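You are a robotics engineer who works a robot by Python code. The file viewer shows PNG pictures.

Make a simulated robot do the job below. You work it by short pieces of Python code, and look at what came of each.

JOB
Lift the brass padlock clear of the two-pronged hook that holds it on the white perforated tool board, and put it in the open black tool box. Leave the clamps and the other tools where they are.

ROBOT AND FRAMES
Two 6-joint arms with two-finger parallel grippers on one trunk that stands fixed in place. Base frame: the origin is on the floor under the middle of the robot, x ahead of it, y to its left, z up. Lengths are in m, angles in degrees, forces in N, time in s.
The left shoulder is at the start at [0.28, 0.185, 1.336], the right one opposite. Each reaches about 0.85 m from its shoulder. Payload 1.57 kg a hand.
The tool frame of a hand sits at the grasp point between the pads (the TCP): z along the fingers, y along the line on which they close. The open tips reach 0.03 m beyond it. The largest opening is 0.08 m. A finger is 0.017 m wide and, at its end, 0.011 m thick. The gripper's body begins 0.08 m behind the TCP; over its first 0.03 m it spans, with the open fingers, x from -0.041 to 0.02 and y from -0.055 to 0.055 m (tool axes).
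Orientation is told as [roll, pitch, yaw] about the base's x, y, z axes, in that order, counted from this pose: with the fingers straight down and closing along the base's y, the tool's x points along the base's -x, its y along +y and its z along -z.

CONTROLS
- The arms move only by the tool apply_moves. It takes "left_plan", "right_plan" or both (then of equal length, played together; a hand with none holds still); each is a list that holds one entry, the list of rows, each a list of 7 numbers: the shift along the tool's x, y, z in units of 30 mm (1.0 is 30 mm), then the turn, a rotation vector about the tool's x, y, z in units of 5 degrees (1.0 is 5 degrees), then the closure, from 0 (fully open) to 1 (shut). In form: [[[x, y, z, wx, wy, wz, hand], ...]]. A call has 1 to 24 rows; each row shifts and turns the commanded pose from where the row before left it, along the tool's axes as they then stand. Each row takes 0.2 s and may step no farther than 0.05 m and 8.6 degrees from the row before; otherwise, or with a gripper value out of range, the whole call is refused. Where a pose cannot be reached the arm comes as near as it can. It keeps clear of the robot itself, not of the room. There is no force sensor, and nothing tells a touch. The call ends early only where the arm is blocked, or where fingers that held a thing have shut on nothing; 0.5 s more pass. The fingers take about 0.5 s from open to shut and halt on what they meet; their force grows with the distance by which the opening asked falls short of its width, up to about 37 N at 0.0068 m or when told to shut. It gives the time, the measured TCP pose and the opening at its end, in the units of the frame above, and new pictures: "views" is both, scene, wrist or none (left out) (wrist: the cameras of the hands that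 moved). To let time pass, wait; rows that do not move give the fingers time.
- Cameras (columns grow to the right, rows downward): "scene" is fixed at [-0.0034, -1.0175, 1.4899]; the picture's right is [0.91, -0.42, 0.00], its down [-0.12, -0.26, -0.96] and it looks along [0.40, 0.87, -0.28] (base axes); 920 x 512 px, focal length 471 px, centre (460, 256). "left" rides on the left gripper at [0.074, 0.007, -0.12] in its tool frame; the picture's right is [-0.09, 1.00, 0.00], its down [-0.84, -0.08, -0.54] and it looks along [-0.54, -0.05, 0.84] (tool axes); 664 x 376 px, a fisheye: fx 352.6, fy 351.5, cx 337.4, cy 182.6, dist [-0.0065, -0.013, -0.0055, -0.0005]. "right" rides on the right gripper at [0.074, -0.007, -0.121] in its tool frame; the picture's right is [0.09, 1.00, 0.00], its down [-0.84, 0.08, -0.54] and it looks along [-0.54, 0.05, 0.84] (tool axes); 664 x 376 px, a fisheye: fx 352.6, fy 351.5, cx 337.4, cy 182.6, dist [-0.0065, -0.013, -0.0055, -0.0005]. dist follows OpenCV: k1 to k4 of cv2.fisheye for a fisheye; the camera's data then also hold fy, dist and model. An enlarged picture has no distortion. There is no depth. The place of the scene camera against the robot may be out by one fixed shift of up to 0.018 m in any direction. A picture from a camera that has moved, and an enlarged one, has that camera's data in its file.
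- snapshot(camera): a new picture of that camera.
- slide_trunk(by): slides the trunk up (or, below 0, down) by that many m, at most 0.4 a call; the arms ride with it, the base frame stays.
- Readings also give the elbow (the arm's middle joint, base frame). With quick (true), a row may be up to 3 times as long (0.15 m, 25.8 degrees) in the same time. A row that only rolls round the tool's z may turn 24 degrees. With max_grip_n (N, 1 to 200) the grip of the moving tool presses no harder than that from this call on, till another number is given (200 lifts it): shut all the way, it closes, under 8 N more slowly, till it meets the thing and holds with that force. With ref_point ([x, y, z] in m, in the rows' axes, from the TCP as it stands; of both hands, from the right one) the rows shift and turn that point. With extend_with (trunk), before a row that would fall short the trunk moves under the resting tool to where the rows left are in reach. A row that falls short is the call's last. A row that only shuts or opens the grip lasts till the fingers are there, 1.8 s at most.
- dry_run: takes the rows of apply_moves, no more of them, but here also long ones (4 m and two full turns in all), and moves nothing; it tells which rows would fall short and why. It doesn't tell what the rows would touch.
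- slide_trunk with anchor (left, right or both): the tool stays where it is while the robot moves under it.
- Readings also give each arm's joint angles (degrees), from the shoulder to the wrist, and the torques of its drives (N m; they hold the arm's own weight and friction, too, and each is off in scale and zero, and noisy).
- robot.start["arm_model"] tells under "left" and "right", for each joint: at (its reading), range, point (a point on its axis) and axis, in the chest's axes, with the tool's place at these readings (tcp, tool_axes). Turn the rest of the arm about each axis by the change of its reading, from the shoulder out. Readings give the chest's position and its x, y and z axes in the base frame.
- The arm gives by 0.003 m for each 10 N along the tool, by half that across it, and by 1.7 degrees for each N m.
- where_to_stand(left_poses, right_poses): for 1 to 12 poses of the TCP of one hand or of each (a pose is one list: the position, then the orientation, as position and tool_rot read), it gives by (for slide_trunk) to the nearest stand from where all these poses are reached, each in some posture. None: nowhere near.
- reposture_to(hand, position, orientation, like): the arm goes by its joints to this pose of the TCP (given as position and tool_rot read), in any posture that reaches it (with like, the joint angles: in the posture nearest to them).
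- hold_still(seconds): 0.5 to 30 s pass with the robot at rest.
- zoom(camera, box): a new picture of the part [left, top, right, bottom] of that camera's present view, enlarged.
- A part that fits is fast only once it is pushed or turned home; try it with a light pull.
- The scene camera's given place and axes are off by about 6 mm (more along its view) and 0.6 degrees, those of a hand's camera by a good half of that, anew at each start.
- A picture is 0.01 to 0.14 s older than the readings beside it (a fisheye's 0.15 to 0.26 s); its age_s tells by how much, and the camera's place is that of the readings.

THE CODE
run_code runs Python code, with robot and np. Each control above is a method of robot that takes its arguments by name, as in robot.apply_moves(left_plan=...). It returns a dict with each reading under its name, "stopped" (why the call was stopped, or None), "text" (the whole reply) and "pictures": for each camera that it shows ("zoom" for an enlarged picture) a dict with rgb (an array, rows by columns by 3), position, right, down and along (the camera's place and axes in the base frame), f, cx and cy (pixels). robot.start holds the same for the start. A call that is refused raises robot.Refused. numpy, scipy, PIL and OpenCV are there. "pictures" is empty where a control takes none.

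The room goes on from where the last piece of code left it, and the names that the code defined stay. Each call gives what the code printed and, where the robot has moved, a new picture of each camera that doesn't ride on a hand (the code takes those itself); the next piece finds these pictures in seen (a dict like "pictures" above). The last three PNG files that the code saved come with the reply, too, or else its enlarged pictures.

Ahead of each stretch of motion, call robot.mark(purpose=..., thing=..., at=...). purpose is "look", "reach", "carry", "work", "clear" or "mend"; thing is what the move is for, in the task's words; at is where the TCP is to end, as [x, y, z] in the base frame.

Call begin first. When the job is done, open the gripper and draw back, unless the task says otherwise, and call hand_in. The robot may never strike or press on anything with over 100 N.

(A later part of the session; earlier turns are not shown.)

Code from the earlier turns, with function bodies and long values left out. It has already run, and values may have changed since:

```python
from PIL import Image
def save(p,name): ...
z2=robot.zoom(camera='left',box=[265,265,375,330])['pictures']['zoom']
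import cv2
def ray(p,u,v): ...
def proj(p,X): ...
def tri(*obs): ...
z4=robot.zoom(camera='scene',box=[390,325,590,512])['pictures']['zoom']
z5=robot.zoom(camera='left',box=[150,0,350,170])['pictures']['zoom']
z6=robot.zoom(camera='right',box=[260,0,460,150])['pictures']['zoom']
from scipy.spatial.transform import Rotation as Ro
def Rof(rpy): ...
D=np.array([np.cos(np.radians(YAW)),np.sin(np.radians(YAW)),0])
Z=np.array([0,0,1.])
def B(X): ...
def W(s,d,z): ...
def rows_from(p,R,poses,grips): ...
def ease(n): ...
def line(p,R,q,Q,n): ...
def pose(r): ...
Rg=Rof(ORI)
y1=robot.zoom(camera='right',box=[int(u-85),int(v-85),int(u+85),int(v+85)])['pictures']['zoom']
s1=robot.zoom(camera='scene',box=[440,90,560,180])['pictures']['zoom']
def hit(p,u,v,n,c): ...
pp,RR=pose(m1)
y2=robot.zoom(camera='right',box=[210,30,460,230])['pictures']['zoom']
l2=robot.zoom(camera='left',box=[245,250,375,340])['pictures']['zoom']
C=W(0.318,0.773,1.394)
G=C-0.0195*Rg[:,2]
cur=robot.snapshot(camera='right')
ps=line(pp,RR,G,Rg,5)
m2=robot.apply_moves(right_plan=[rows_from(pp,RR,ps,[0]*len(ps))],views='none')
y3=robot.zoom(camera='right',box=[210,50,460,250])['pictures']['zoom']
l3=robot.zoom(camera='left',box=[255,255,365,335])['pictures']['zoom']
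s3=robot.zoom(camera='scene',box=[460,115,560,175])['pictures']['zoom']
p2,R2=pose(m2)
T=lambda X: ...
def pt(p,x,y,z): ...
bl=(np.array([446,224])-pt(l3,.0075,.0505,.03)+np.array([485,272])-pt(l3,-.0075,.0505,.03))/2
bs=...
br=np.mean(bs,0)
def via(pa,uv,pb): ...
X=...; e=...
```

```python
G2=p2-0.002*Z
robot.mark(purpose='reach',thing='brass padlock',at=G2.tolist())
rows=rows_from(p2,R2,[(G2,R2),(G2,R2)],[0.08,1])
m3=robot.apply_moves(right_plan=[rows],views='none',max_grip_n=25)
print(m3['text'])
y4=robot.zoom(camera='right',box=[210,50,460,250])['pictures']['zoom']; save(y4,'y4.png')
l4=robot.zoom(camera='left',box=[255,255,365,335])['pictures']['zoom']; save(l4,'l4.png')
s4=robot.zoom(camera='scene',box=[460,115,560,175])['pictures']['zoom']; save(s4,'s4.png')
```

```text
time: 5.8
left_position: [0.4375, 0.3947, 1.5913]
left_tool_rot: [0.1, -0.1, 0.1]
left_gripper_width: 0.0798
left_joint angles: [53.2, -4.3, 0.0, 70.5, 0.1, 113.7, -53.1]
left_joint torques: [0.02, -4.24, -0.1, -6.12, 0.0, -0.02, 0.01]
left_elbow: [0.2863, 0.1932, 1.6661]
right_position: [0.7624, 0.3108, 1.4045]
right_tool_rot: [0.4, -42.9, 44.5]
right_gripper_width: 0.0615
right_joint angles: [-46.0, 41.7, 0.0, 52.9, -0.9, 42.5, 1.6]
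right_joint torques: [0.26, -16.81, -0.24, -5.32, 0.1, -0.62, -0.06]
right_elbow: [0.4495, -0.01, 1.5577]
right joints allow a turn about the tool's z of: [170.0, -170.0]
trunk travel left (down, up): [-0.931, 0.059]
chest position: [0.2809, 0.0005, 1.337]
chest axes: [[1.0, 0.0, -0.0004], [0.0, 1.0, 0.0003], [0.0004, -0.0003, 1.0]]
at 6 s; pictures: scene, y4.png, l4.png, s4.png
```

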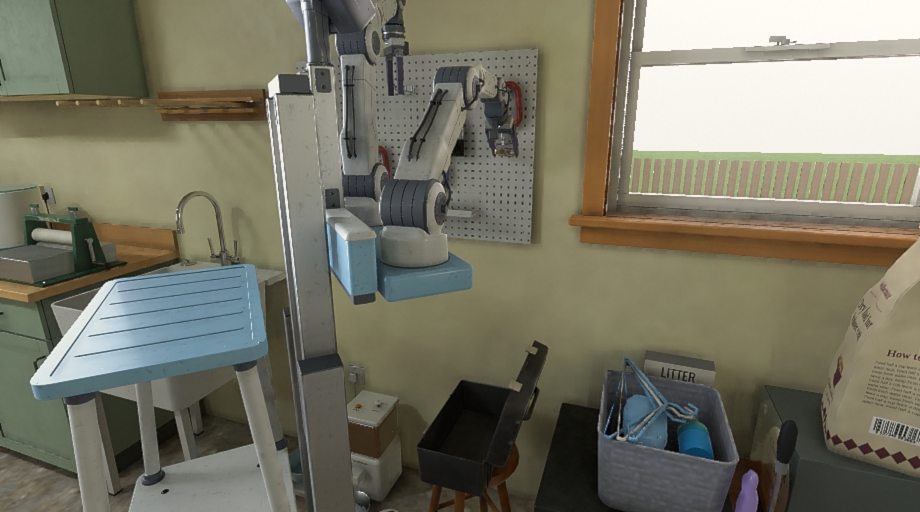

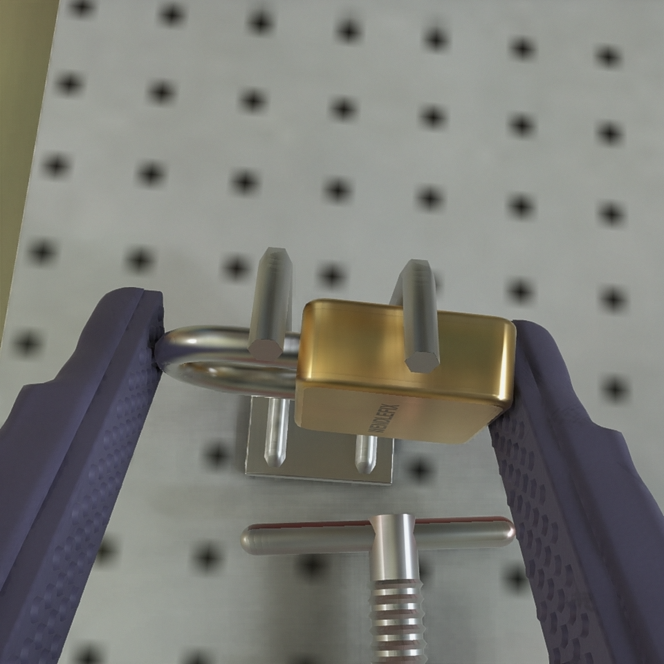

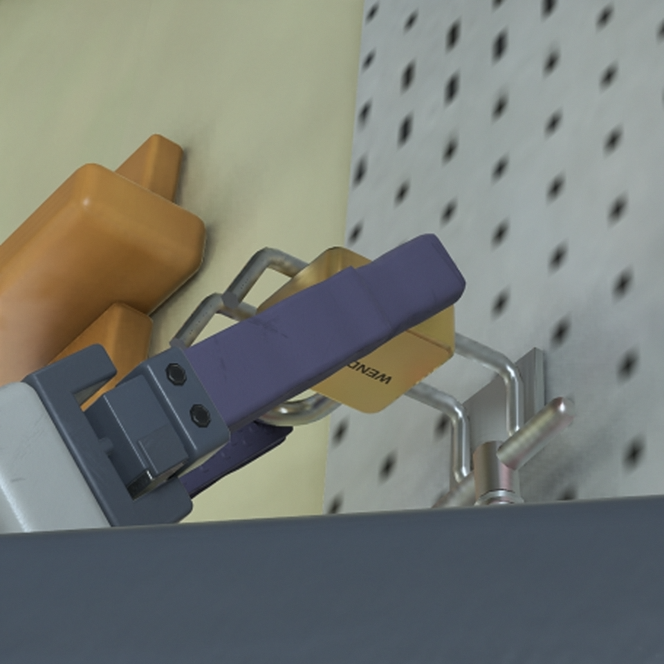

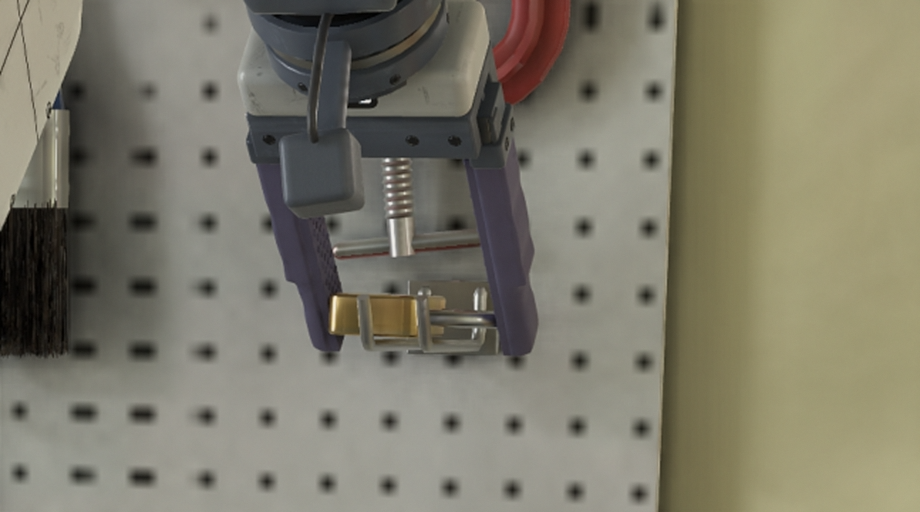

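```python
p3,R3=pose(m3)
UP=p3+0.033*Z-0.003*D
robot.mark(purpose='carry',thing='brass padlock',at=UP.tolist())
ps=line(p3,Rg,UP,Rg,5)
m4=robot.apply_moves(right_plan=[rows_from(p3,Rg,ps,[1]*len(ps))],views='none')
print(m4['stopped'],B(pose(m4)[0]),m4['right_tool_rot'],m4['right_gripper_width'],m4['right_joint torques'],m4['right_joint angles'])
y5=robot.zoom(camera='right',box=[210,20,460,250])['pictures']['zoom']; save(y5,'y5.png')
l5=robot.zoom(camera='left',box=[255,255,365,335])['pictures']['zoom']; save(l5,'l5.png')
s5=robot.zoom(camera='scene',box=[460,115,560,175])['pictures']['zoom']; save(s5,'s5.png')
```

```text
None [0.3219 0.7546 1.4368] [0.3, -42.8, 44.6] 0.0615 [0.08, -17.8, -0.3, -6.54, -0.02, -0.98, -0.02] [-45.8, 41.8, 0.0, 46.2, -0.6, 49.2, 1.2]
at 7 s; pictures: scene, y5.png, l5.png, s5.png
```

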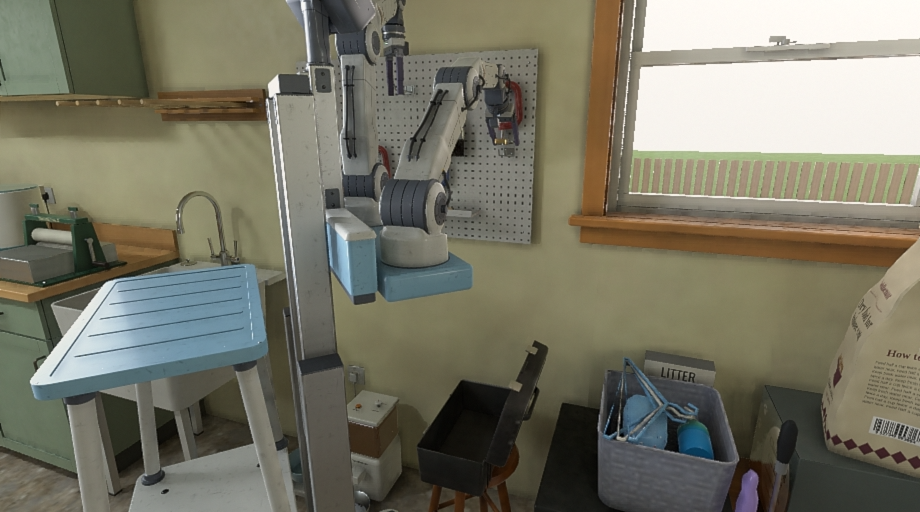

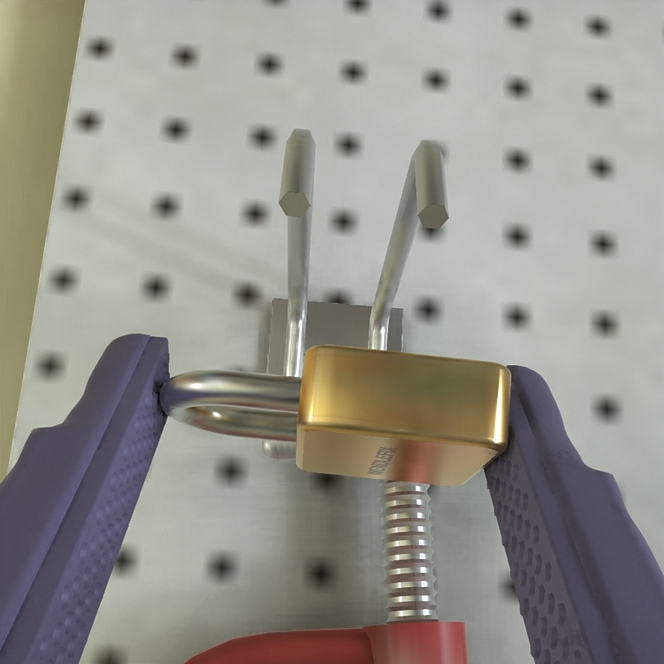

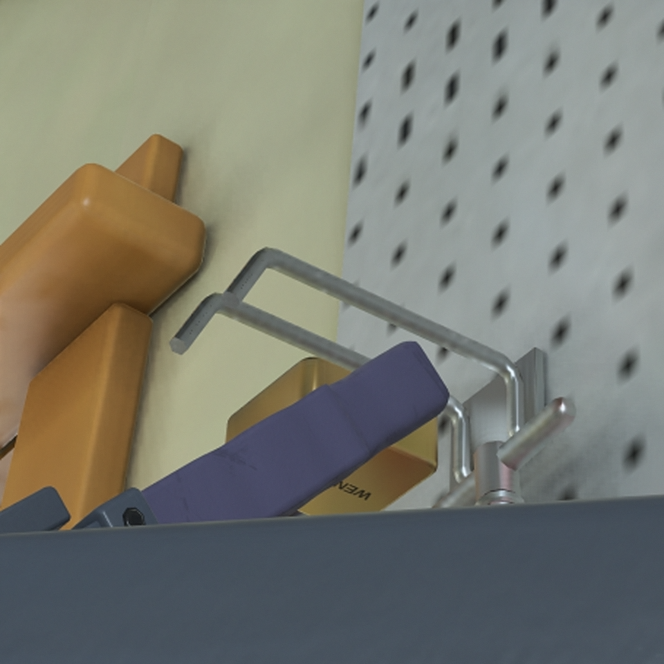

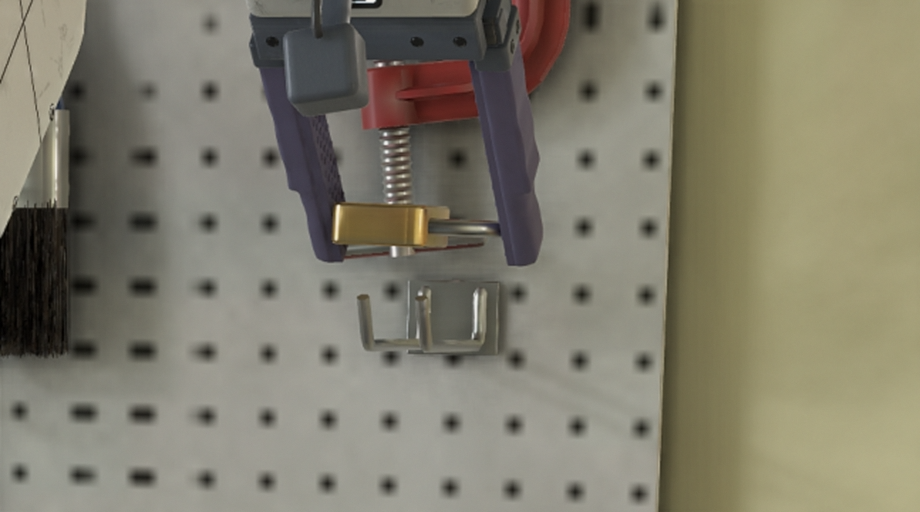

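```python
p4,R4=pose(m4)
def bez(P,n):
    P=np.array(P);t=np.linspace(0,1,400)[:,None]
    c=(1-t)**3*P[0]+3*(1-t)**2*t*P[1]+3*(1-t)*t**2*P[2]+t**3*P[3]
    L=np.r_[0,np.cumsum(np.linalg.norm(np.diff(c,axis=0),axis=1))]
    return [np.array([np.interp(e*L[-1],L,c[:,k]) for k in range(3)]) for e in ease(n)]
OVER=W(0.292,0.55,1.08)
pts=bez([p4,W(0.315,0.55,1.455),W(0.292,0.55,1.42),OVER],22)
for q in pts[:10]: print(B(q))
rows=rows_from(p4,R4,[(q,R4) for q in pts],[1]*len(pts)); print(np.linalg.norm(np.array(rows)[:,:3],axis=1).max()*.03)
print(robot.dry_run(right_plan=[rows+rows_from(OVER,R4,[(W(0.292,0.55,0.85),R4)],[1])])['text'])
sc=robot.start['pictures']['scene']
for y in (-0.25,-0.28,-0.31): print(hit(sc,471,288,np.array([0,1.,0]),y))
print(hit(z5,335,70,Z,1.18))
```

```text
[0.3218 0.752  1.437 ]
[0.3215 0.7443 1.4377]
[0.321  0.7315 1.4387]
[0.3202 0.714  1.4398]
[0.3189 0.6921 1.4406]
[0.3171 0.6663 1.4402]
[0.3144 0.6373 1.4367]
[0.3106 0.6073 1.4262]
[0.306  0.5822 1.4037]
[0.3019 0.567  1.3717]
0.03653013955451474
right hand would fall short: row 16, 17, 18, 19, 20, 21, 22, 23 (row 16: joint 4 at its end (1 is at the shoulder); short by 0.024 m and 1.0 degrees; another posture of the arm reaches the last pose; with extend_with the robot looks for a place from which the rows are in reach)
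[ 0.3713 -0.25    1.1757]
[ 0.3566 -0.28    1.188 ]
[ 0.342  -0.31    1.2003]
[0.3612 0.2624 1.18  ]
at 7 s; pictures: scene
```

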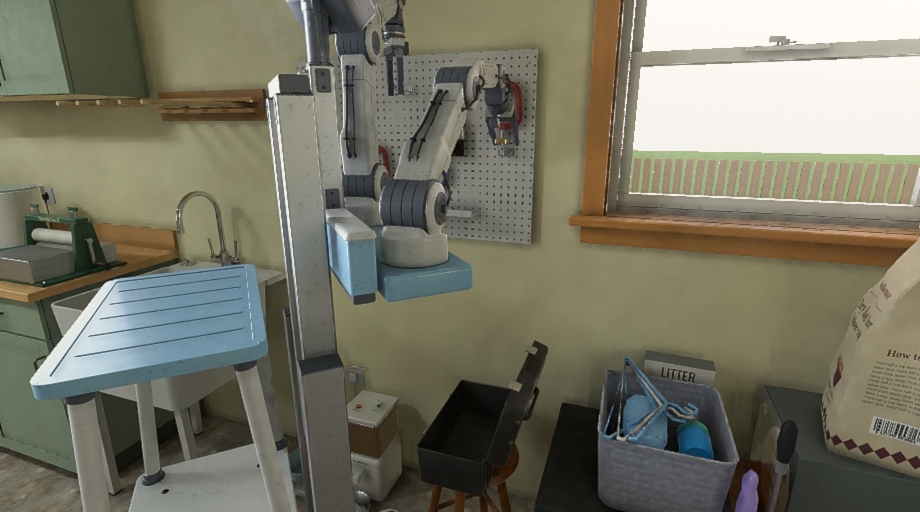

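```python
SH=np.array([0.2804,-0.184,1.337])
def Rin(q,tilt=43): return Rof([0,-tilt,np.degrees(np.arctan2(q[1]-SH[1],q[0]-SH[0]))])
for nm,Rs in (('meas',R4),('cmd',Rof([0.2,-43,44.9]))):
    ps=[(q,Rin(q)) for q in pts]
    rows=rows_from(p4,Rs,ps,[1]*len(pts))
    q=W(0.292,0.55,0.85)
    d=robot.dry_run(right_plan=[rows+rows_from(OVER,Rin(OVER),[(q,Rin(q))],[1])]); print(nm,d)
```

```text
meas {'stopped': None, 'text': 'every row is in reach', 'every row is in reach': '', 'pictures': {}}
cmd {'stopped': None, 'text': 'every row is in reach', 'every row is in reach': '', 'pictures': {}}
at 7 s; pictures: scene
```

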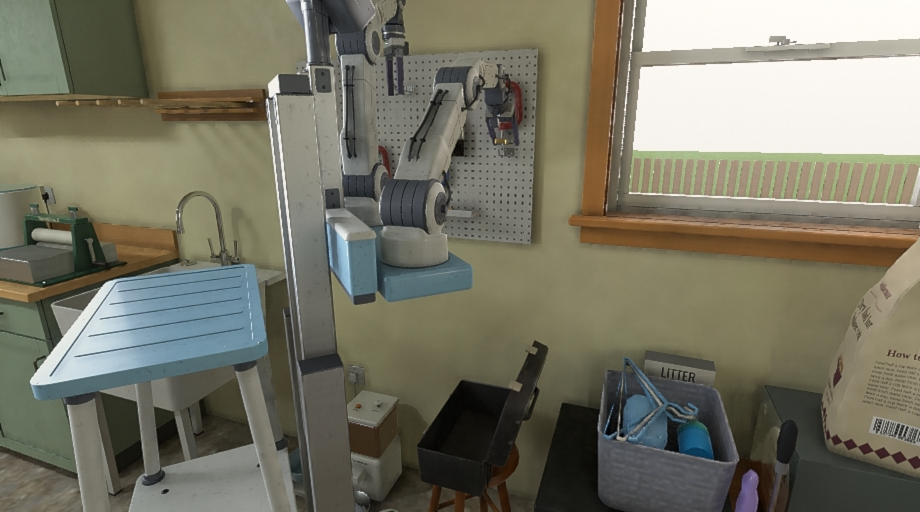

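```python
Rs=Rof([0.25,-42.9,44.75])
ps=[]
for i,q in enumerate(pts):
    k=min(1,(i+1)/5); ps.append((q,Rs@Ro.from_rotvec(k*Ro.from_matrix(Rs.T@Rin(q)).as_rotvec()).as_matrix()))
rows=rows_from(p4,Rs,ps,[1]*len(ps))
d=robot.dry_run(right_plan=[rows]); print(d['text'])
assert d['text'].startswith('every')
robot.mark(purpose='carry',thing='brass padlock',at=W(0.292,0.55,0.47).tolist())
m5=robot.apply_moves(right_plan=[rows],views='none')
print(m5['text'],B(pose(m5)[0]))
w6=robot.snapshot(camera='right')['pictures']['right']; save(w6,'w6.png')
l6=robot.snapshot(camera='left')['pictures']['left']; save(l6,'l6.png')
```

```text
every row is in reach
time: 12.3
left_position: [0.4376, 0.3948, 1.5913]
left_tool_rot: [0.1, -0.1, 0.1]
left_gripper_width: 0.0798
left_joint angles: [53.2, -4.3, 0.0, 70.5, 0.1, 113.7, -53.1]
left_joint torques: [0.09, -4.08, -0.07, -6.22, -0.02, 0.0, 0.0]
left_elbow: [0.2863, 0.1932, 1.6661]
right_position: [0.5954, 0.1856, 1.0809]
right_tool_rot: [0.0, -43.1, 49.4]
right_gripper_width: 0.0615
right_joint angles: [-49.8, 47.6, 0.0, 126.3, 0.6, -37.0, -0.1]
right_joint torques: [0.42, -13.74, -0.23, -2.45, -0.09, -0.97, 0.04]
right_elbow: [0.4551, 0.019, 1.5299]
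right joints allow a turn about the tool's z of: [170.0, -170.0]
trunk travel left (down, up): [-0.931, 0.059]
chest position: [0.281, 0.0005, 1.3369]
chest axes: [[1.0, 0.0, -0.0004], [0.0, 1.0, 0.0003], [0.0004, -0.0003, 1.0]] [0.2898 0.5523 1.0809]
at 12 s; pictures: scene, w6.png, l6.png
```

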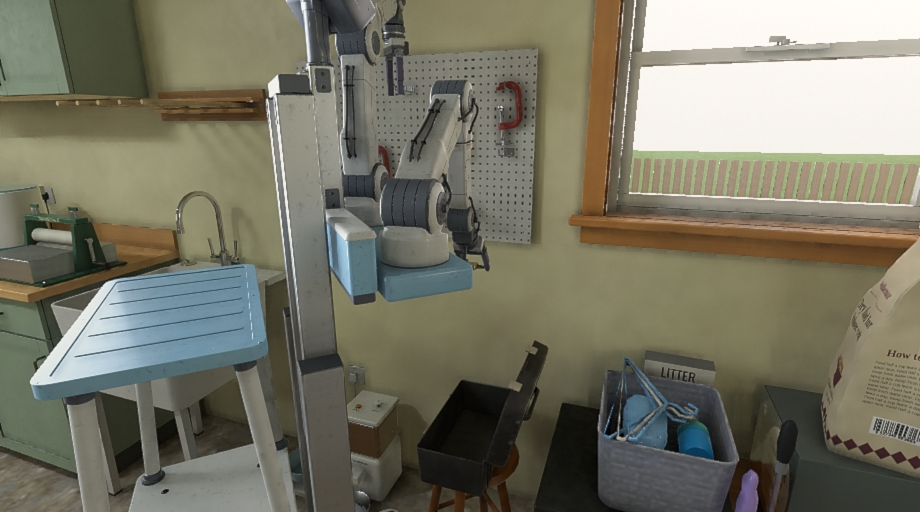

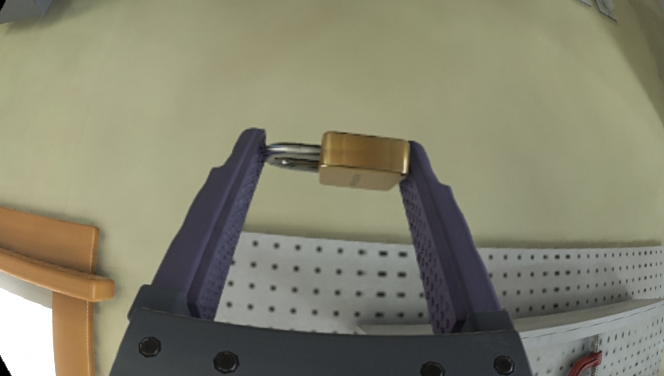

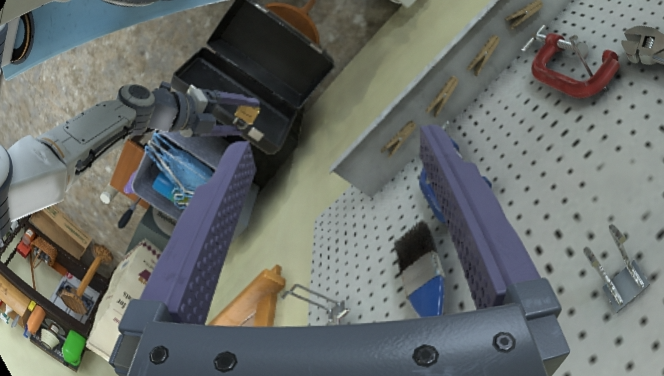

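```python
m6=robot.slide_trunk(by=-0.4)
print(m6['text'],B(pose(m6)[0]))
w7=robot.snapshot(camera='right')['pictures']['right']; save(w7,'w7.png')
l7=robot.snapshot(camera='left')['pictures']['left']; save(l7,'l7.png')
s7=robot.zoom(camera='scene',box=[390,325,590,512])['pictures']['zoom']; save(s7,'s7.png')
```

```text
time: 17.6
left_position: [0.4377, 0.3956, 1.1927]
left_tool_rot: [0.1, -0.1, 0.1]
left_gripper_width: 0.0798
left_joint angles: [53.2, -4.1, 0.0, 70.1, 0.1, 113.9, -53.1]
left_joint torques: [0.16, -3.99, 0.03, -6.18, -0.03, -0.03, 0.0]
left_elbow: [0.2881, 0.1936, 1.2684]
right_position: [0.5959, 0.1849, 0.6824]
right_tool_rot: [-0.1, -43.1, 49.4]
right_gripper_width: 0.0615
right_joint angles: [-49.8, 47.4, 0.0, 126.5, 0.5, -37.0, -0.1]
right_joint torques: [0.48, -13.79, -0.3, -2.55, -0.13, -1.01, 0.05]
right_elbow: [0.4501, 0.0187, 1.1314]
trunk travel left (down, up): [-0.531, 0.459]
chest position: [0.2798, 0.0002, 0.9356]
chest axes: [[1.0, 0.0, -0.0004], [0.0, 1.0, 0.0003], [0.0004, -0.0003, 1.0]] [0.2906 0.5521 0.6824]
at 18 s; pictures: scene, w7.png, l7.png, s7.png
```

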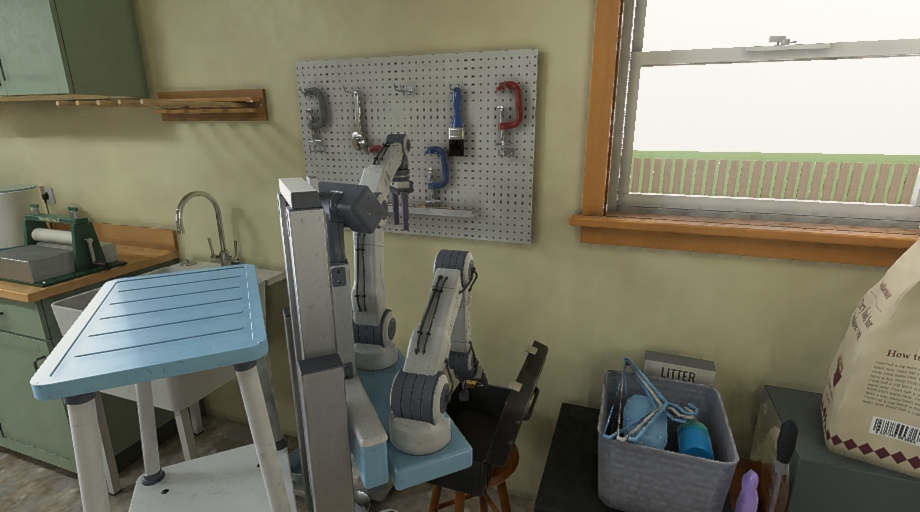

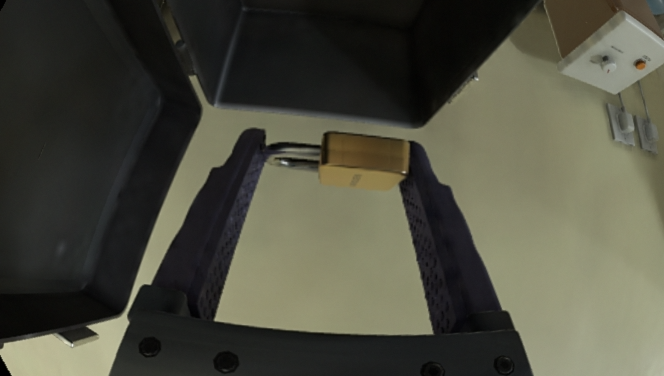

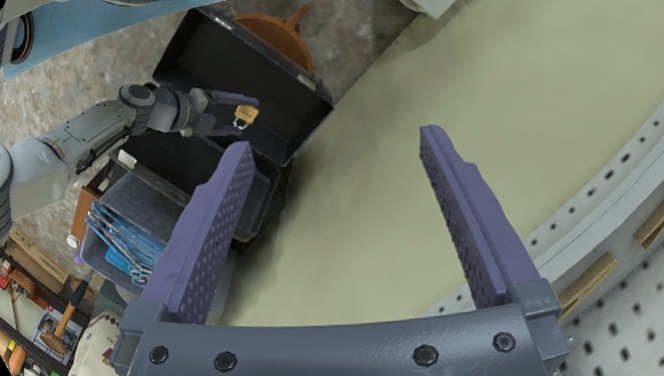

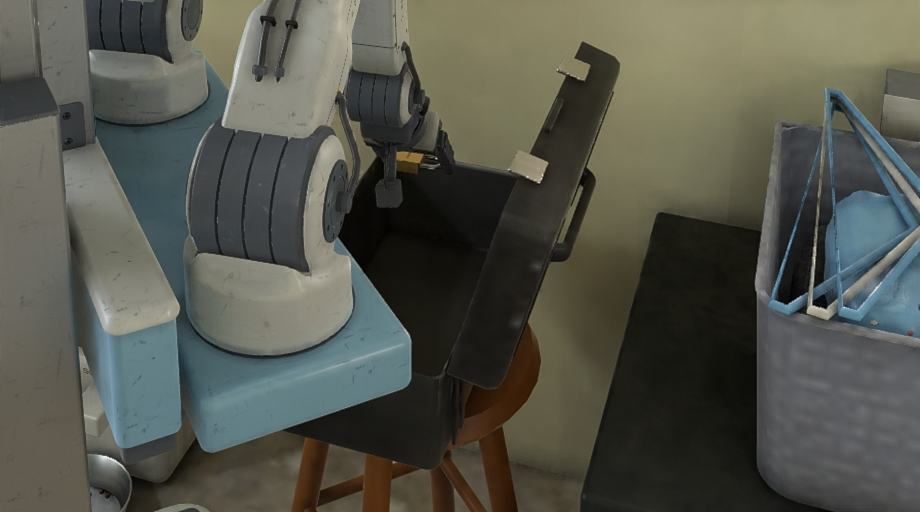

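```python
def saveb(p,name,g=3.0):
    a=np.asarray(p['rgb']).astype(np.float32); a=cv2.GaussianBlur(a,(0,0),1.0)
    Image.fromarray(np.clip(a*g,0,255).astype('uint8')).save(name)
y7=robot.zoom(camera='right',box=[170,0,490,160])['pictures']['zoom']; saveb(y7,'y7.png',3.5)
l8=robot.zoom(camera='left',box=[145,0,345,180])['pictures']['zoom']; saveb(l8,'l8.png',3.5)
saveb(s7,'s7.png',3.5)
```

```text
at 18 s; pictures: y7.png, l8.png, s7.png
```

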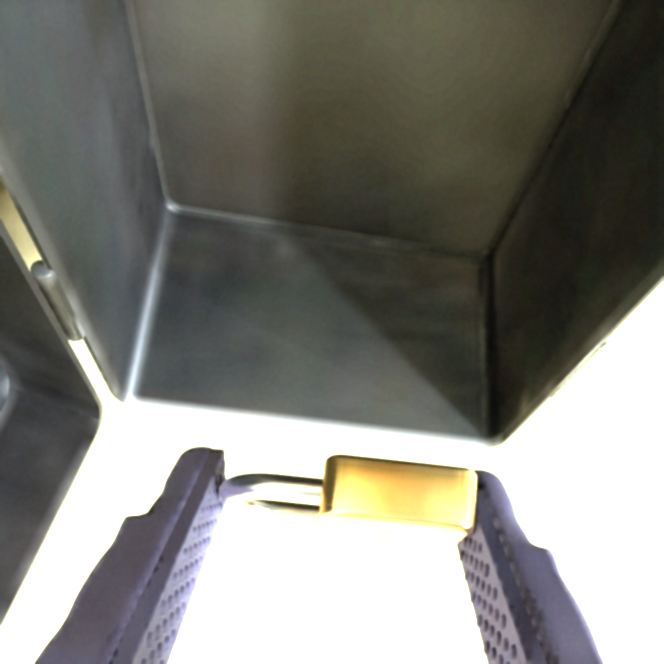

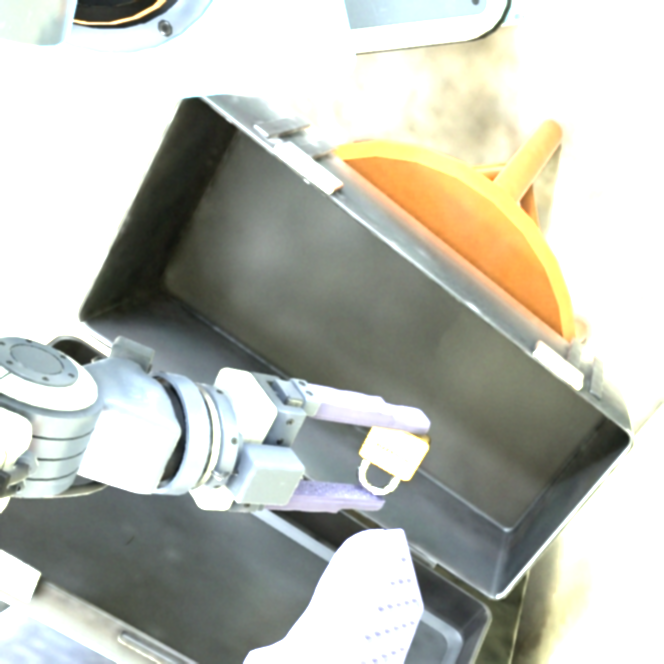

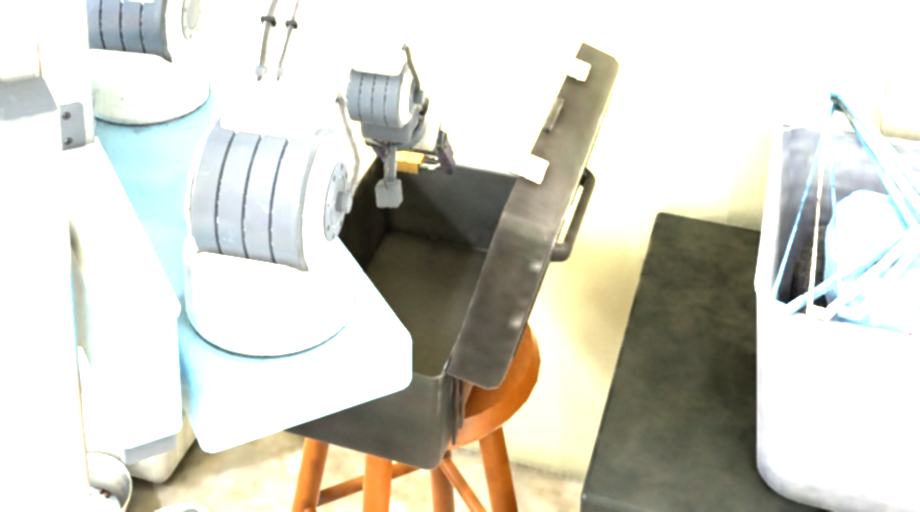

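```python
for n,o in {'floor far-right':((y7,170,207),(l8,508,531),(z6,407,379),(z5,527,413)),
 'floor far-right2':((y7,170,207),(l8,508,531)),
 'floor far-left':((y7,488,259),(z4,388,232)),
 'rim far-right':((y7,126,401),(l8,497,598),(z6,417,422),(z5,523,453)),
 'rim far-left':((y7,497,443),(l8,633,437),(z6,579,299),(z5,622,327),(z4,384,150)),
 'rim near-right':((l8,80,318),(z4,446,375),(z5,236,241),(z6,178,105)),
 'rim near-left':((l8,186,95),(z4,261,333),(z5,332,80)),
 'floor near-right':((l8,162,284),(z6,198,103)),
 }.items():
    X,e=tri(*o);print(n,B(X),e)
for z in (0.43,0.44,0.45):
    print(z,B(hit(y7,170,207,Z,z)),B(hit(y7,488,259,Z,z)),B(hit(l8,508,531,Z,z)),B(hit(l8,162,284,Z,z)),B(hit(z4,388,232,Z,z)),B(hit(z4,434,469,Z,z-0.003)),B(hit(z4,271,428,Z,z-0.003)))
P=np.array([B(hit(l8,u,v,Z,0.435))[:2] for u,v in [(336,150),(420,147),(500,190),(552,255),(574,335)]]+[B(hit(z4,u,v,Z,0.435))[:2] for u,v in [(530,328),(540,355),(520,392),(470,418)]])
c=np.linalg.lstsq(np.c_[2*P,np.ones(len(P))],(P**2).sum(1),rcond=None)[0];print('stool',c[:2],np.sqrt(c[2]+c[:2]@c[:2]))
```

```text
floor far-right [0.3783 0.7063 0.4654] [0.0018 0.0017 0.002  0.0021]
floor far-right2 [0.3793 0.7077 0.4631] [0.0015 0.0015]
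floor far-left [0.1588 0.8168 0.3694] [0.0017 0.0017]
rim far-right [0.3876 0.7173 0.577 ] [0.0016 0.0023 0.0012 0.0007]
rim far-left [0.1888 0.7163 0.5731] [0.0033 0.0008 0.0041 0.0017 0.0051]
rim near-right [0.3932 0.3258 0.5711] [0.0041 0.0076 0.0038 0.0045]
rim near-left [0.1941 0.3253 0.5693] [0.0031 0.0005 0.0034]
floor near-right [0.3808 0.337  0.4532] [0.0007 0.0007]
0.43 [0.3904 0.7465 0.43  ] [0.183  0.7471 0.43  ] [0.3935 0.7137 0.43  ] [0.3914 0.3308 0.43  ] [0.1905 0.7339 0.43  ] [0.3809 0.3541 0.427 ] [0.1924 0.3472 0.427 ]
0.44 [0.3875 0.7351 0.44  ] [0.1872 0.7356 0.44  ] [0.3887 0.7118 0.44  ] [0.3867 0.3332 0.44  ] [0.1955 0.7201 0.44  ] [0.3841 0.344  0.437 ] [0.1973 0.3372 0.437 ]
0.45 [0.3846 0.7237 0.45  ] [0.1915 0.7242 0.45  ] [0.384  0.7098 0.45  ] [0.3819 0.3356 0.45  ] [0.2005 0.7064 0.45  ] [0.3872 0.3339 0.447 ] [0.2022 0.3271 0.447 ]
stool [0.2879 0.5268] 0.15589726205810508
at 18 s; pictures: none, as the robot has not moved
```

```python
p6,R6=pose(m6)
IN=W(0.2906,0.552,0.513)
robot.mark(purpose='carry',thing='brass padlock',at=W(0.2906,0.552,0.487).tolist())
ps=line(p6,R6,IN,R6,10)
rows=rows_from(p6,R6,ps,[1]*len(ps))
d=robot.dry_run(right_plan=[rows]); assert d['text'].startswith('every'),d['text']
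m7=robot.apply_moves(right_plan=[rows],views='none')
print(m7['stopped'],B(pose(m7)[0]),m7['right_tool_rot'],m7['right_gripper_width'],m7['right_joint torques'],m7['right_joint angles'])
y9=robot.zoom(camera='right',box=[170,40,490,240])['pictures']['zoom']; saveb(y9,'y9.png',2.5)
l9=robot.zoom(camera='left',box=[145,0,345,180])['pictures']['zoom']; saveb(l9,'l9.png',2)
s9=robot.zoom(camera='scene',box=[390,325,590,512])['pictures']['zoom']; saveb(s9,'s9.png',2)
```

```text
None [0.2893 0.5521 0.5103] [0.0, -43.1, 49.4] 0.0615 [-0.33, -15.39, -0.33, -1.23, 0.04, -0.83, 0.01] [-49.9, 78.1, 0.0, 108.1, 0.5, -49.4, 0.0]
at 20 s; pictures: scene, y9.png, l9.png, s9.png
```

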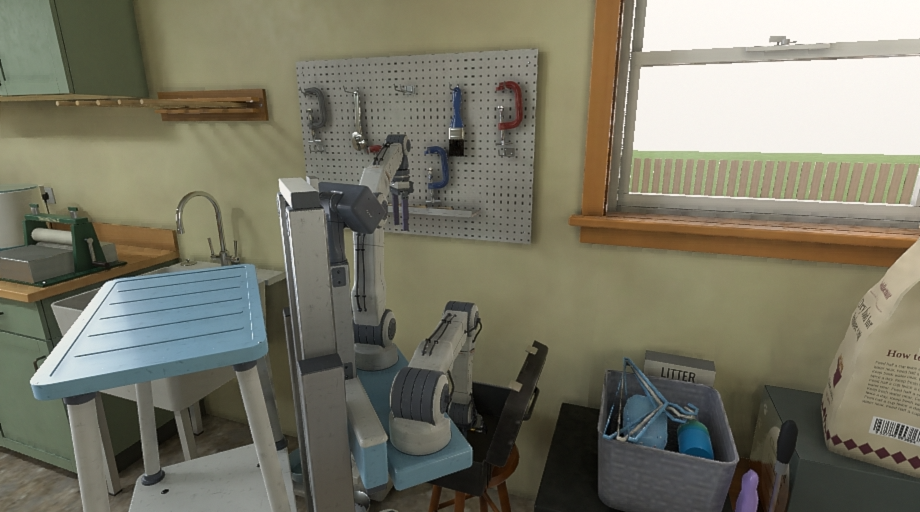

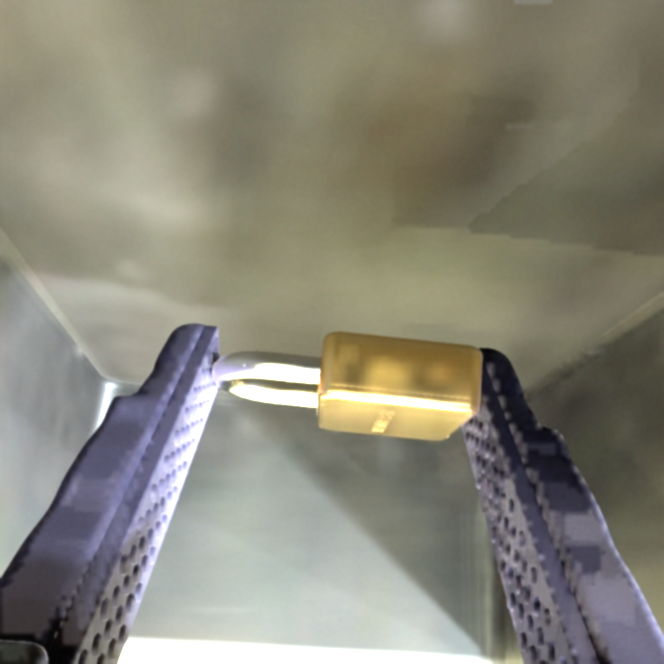

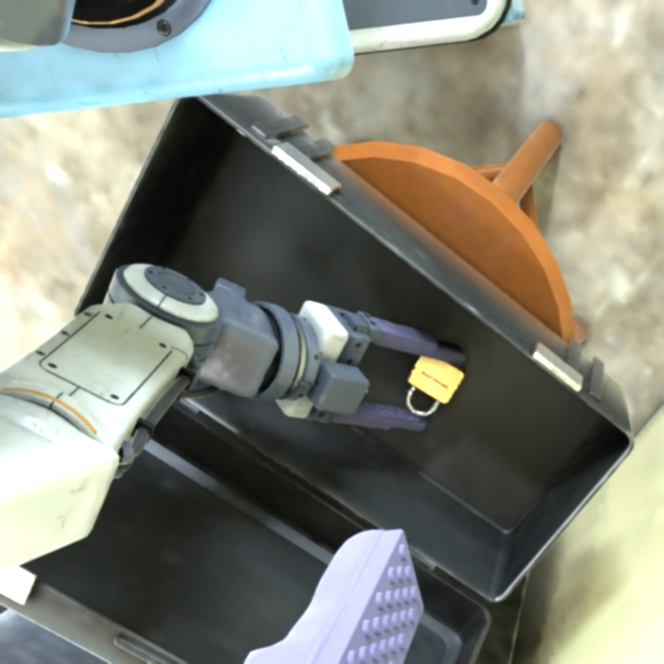

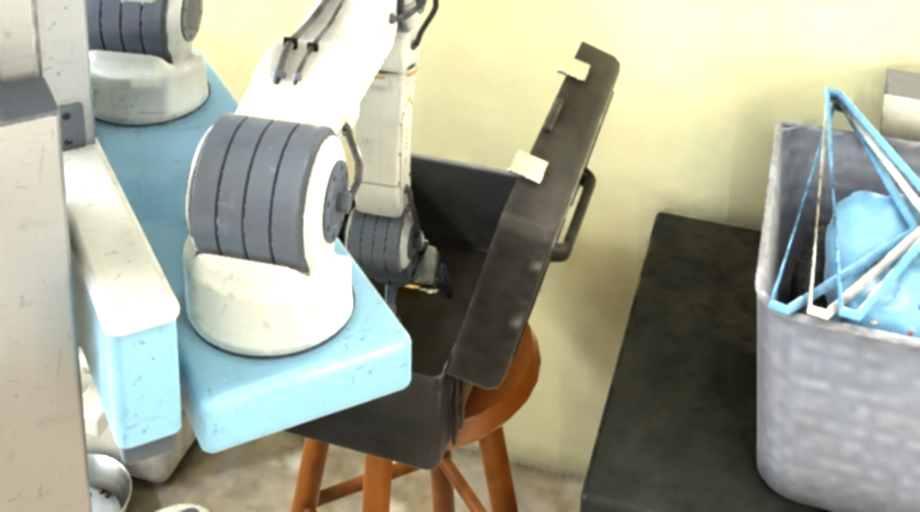

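```python
for o in [((y9,108,381),(y7,170,207)),((y9,108,381),(l8,508,531)),((y9,108,381),(y7,170,207),(l8,508,531))]:
    X,e=tri(*o);print(B(X),e)
p7,R7=pose(m7)
for x,y,uv in [(.0075,-.031,(217,326)),(.0075,.031,(482,348))]:
    X=p7+R7@np.array([x,y,.03]); print(X[2],proj(y9,X),uv)
print(B(hit(y9,400,338,D,0.5521+0.015-0.02)))
```

```text
[0.3797 0.7047 0.4666] [0.0001 0.0001]
[0.3785 0.7068 0.4654] [0.0017 0.0017]
[0.3792 0.7068 0.4651] [0.0013 0.0011 0.0022]
0.4832705783987714 [[225.1505 308.3031]] (217, 326)
0.4832705783987714 [[466.4084 328.9412]] (482, 348)
[0.2782 0.5471 0.4952]
at 20 s; pictures: none, as the robot has not moved
```

```python
DN=p7-0.023*Z
robot.mark(purpose='carry',thing='brass padlock',at=DN.tolist())
ps=line(p7,R7,DN,R7,5)
m8=robot.apply_moves(right_plan=[rows_from(p7,R7,ps,[1]*len(ps))],views='none')
print(m8['stopped'],B(pose(m8)[0]),m8['right_tool_rot'],m8['right_gripper_width'],m8['right_joint torques'],m8['right_joint angles'])
y10=robot.zoom(camera='right',box=[170,40,490,240])['pictures']['zoom']; saveb(y10,'y10.png',2)
l10=robot.zoom(camera='left',box=[145,0,345,180])['pictures']['zoom']; saveb(l10,'l10.png',2)
```

```text
None [0.2893 0.5521 0.4883] [0.0, -43.0, 49.4] 0.0615 [0.66, -15.36, -0.17, -1.03, -0.1, -0.92, -0.02] [-49.9, 82.1, 0.0, 104.4, 0.5, -49.6, 0.0]
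at 21 s; pictures: scene, y10.png, l10.png
```

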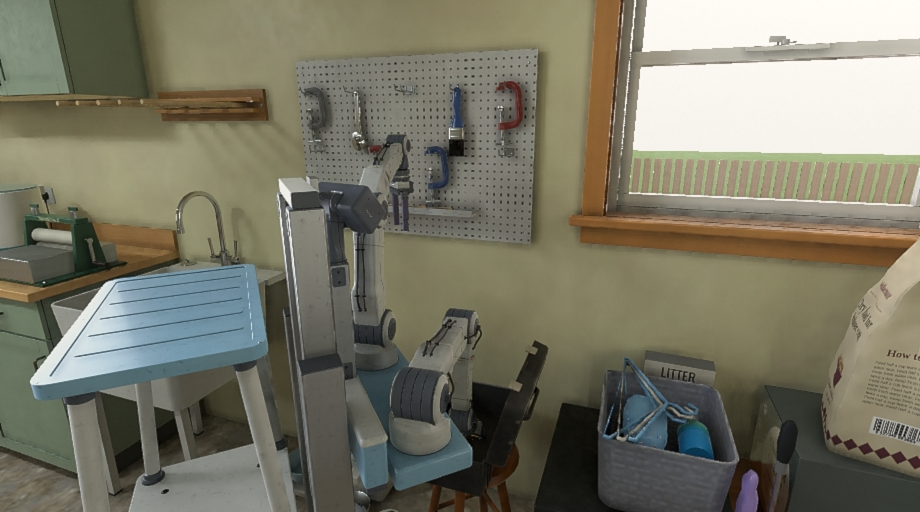

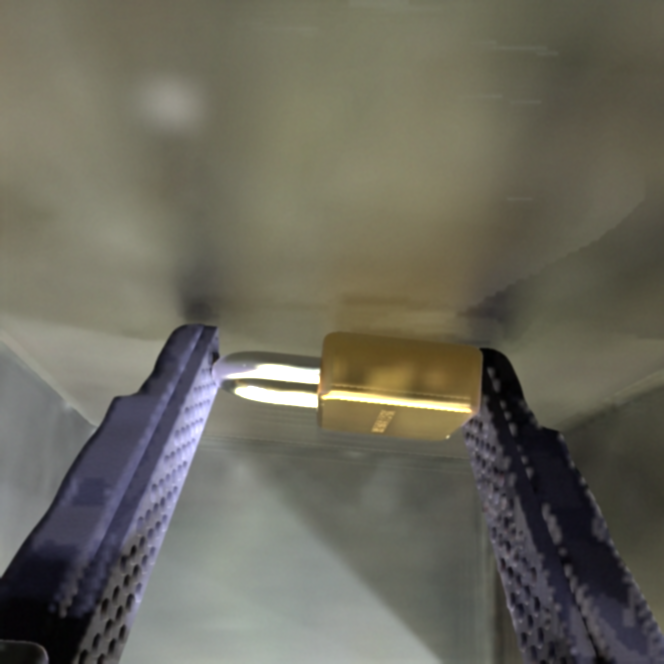

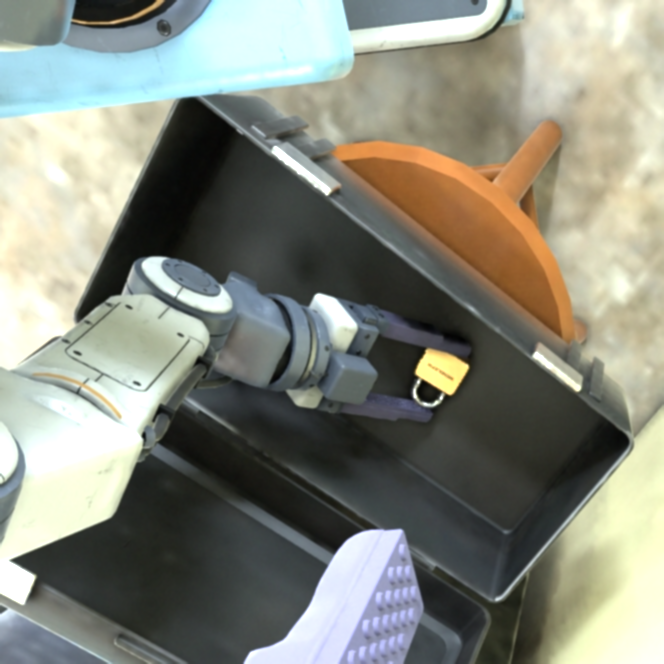

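```python
p8,R8=pose(m8)
q=p8-0.002*Z
robot.mark(purpose='carry',thing='brass padlock',at=q.tolist())
m9=robot.apply_moves(right_plan=[rows_from(p8,R8,[(q,R8)],[1])],views='none')
print(m9['stopped'],B(pose(m9)[0]),m9['right_tool_rot'],m9['right_gripper_width'],m9['right_joint torques'])
robot.mark(purpose='clear',thing='brass padlock',at=(q+0.23*Z).tolist())
m10=robot.apply_moves(right_plan=[[[0,0,0,0,0,0,0.15],[0,0,0,0,0,0,0]]],views='none')
print(m10['stopped'],B(pose(m10)[0]),m10['right_tool_rot'],m10['right_gripper_width'],m10['right_joint torques'])
y11=robot.zoom(camera='right',box=[170,40,490,240])['pictures']['zoom']; saveb(y11,'y11.png',2)
l11=robot.zoom(camera='left',box=[145,0,345,180])['pictures']['zoom']; saveb(l11,'l11.png',2)
```

```text
None [0.2898 0.5513 0.4888] [-0.1, -43.2, 49.4] 0.0615 [0.46, -15.13, -0.25, -0.42, -0.07, -0.86, 0.02]
None [0.2902 0.5511 0.4887] [0.0, -43.2, 49.5] 0.0795 [0.43, -13.63, -0.24, -0.5, 0.03, -0.35, 0.01]
at 23 s; pictures: scene, y11.png, l11.png
```

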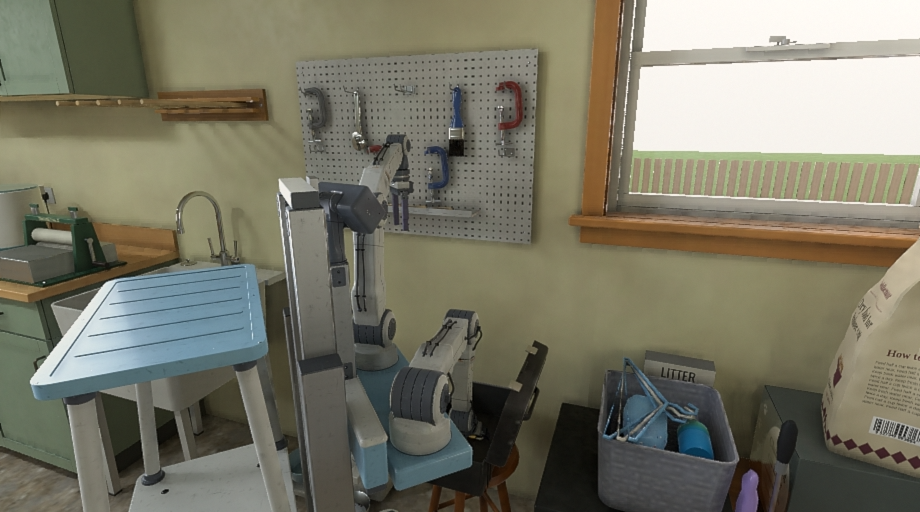

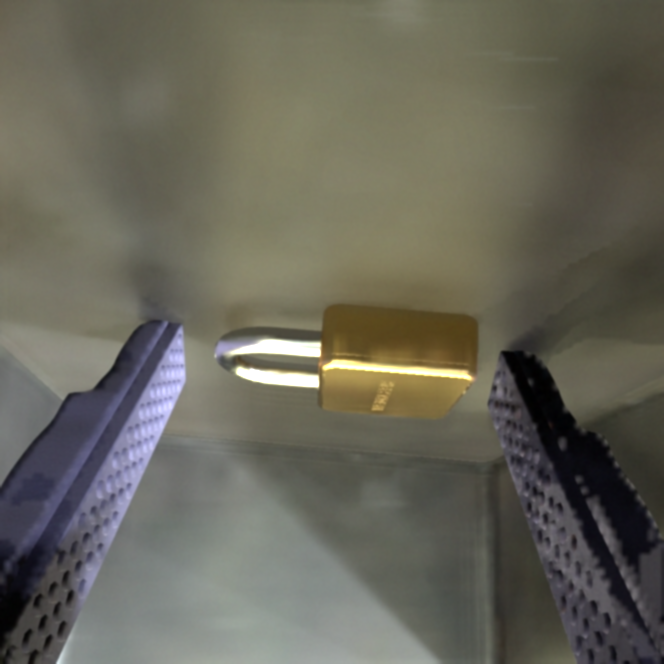

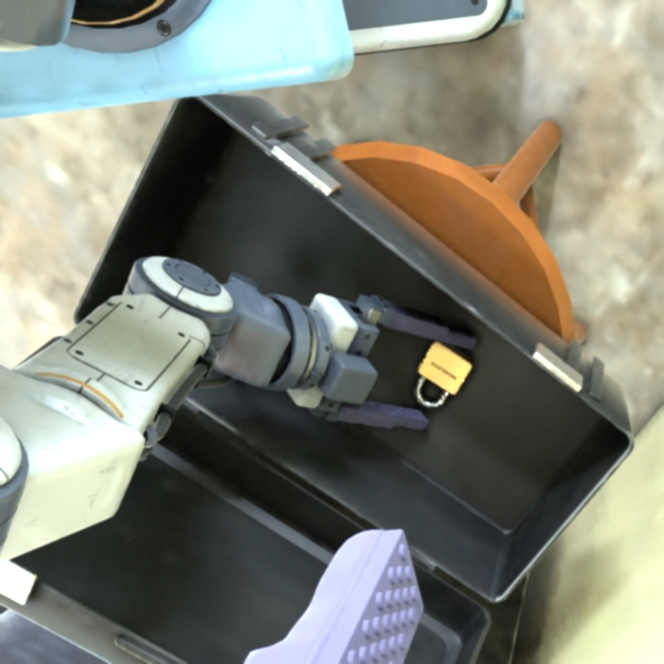

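```python
p10,R10=pose(m10)
OUT=p10+0.24*Z
robot.mark(purpose='clear',thing='brass padlock',at=OUT.tolist())
ps=line(p10,R10,OUT,R10,10); rows=rows_from(p10,R10,ps,[0]*len(ps))
d=robot.dry_run(right_plan=[rows]); assert d['text'].startswith('every'),d['text']
m11=robot.apply_moves(right_plan=[rows],views='none')
print(m11['stopped'],B(pose(m11)[0]),m11['right_gripper_width'])
l12=robot.zoom(camera='left',box=[145,0,345,180])['pictures']['zoom']; saveb(l12,'l12.png',1.5)
s12=robot.zoom(camera='scene',box=[390,325,590,512])['pictures']['zoom']; save(s12,'s12.png')
s13=robot.zoom(camera='scene',box=[340,30,580,270])['pictures']['zoom']; save(s13,'s13.png')
```

```text
None [0.2898 0.5519 0.7255] 0.0796
at 25 s; pictures: scene, l12.png, s12.png, s13.png
```

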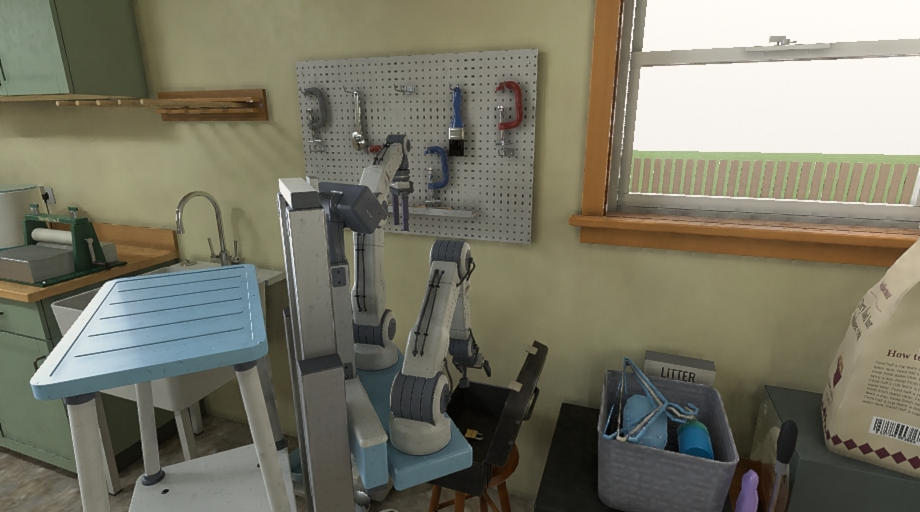

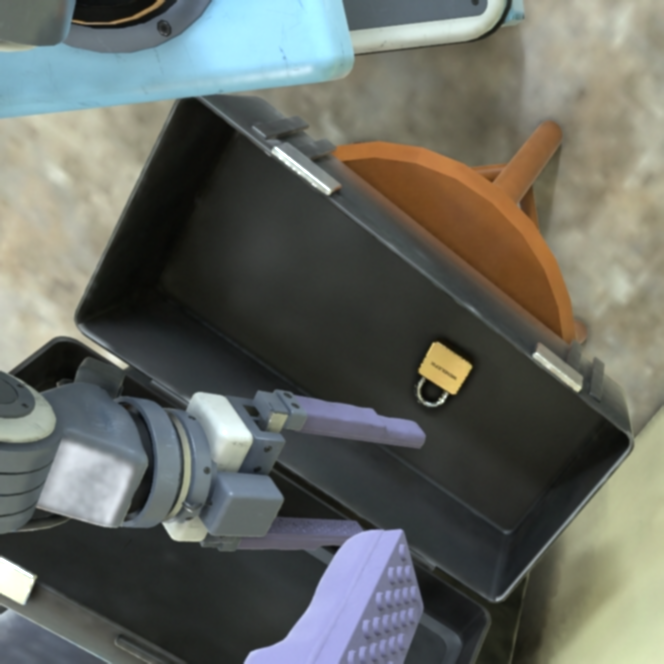

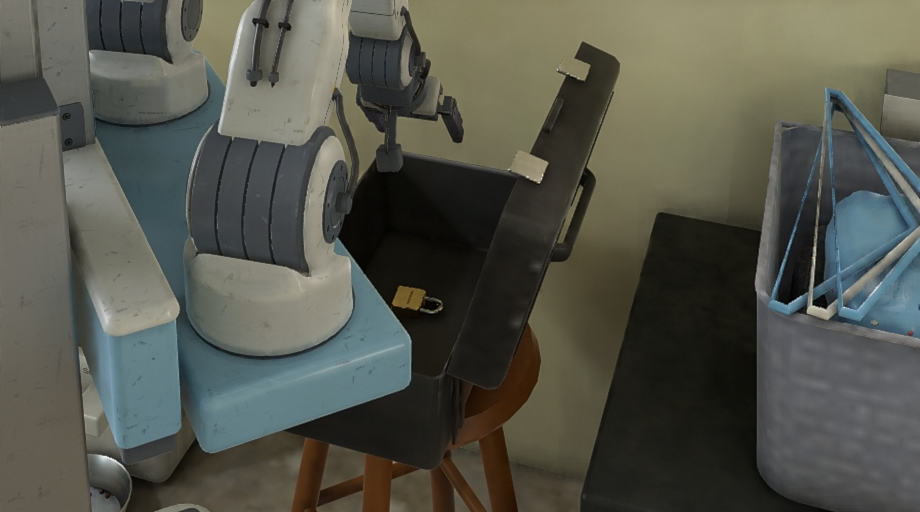

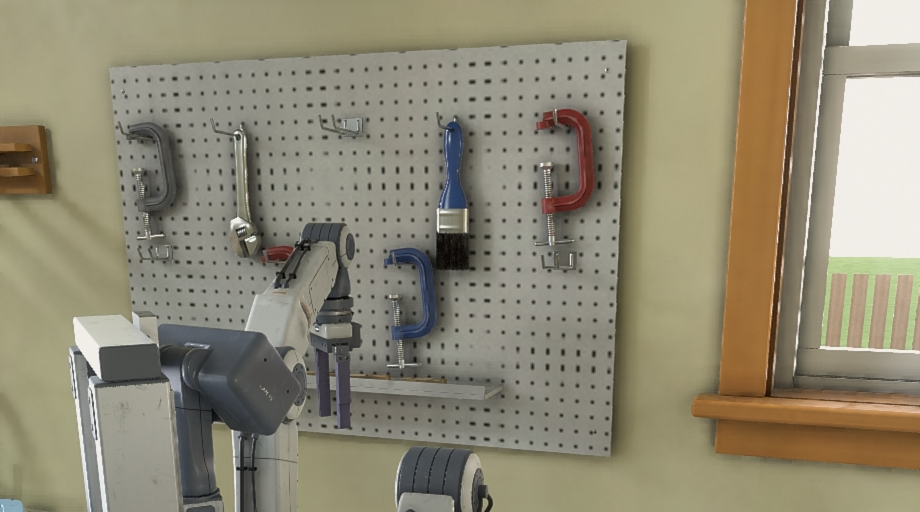

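Request:
hand_in()

```text
Handed in.
```

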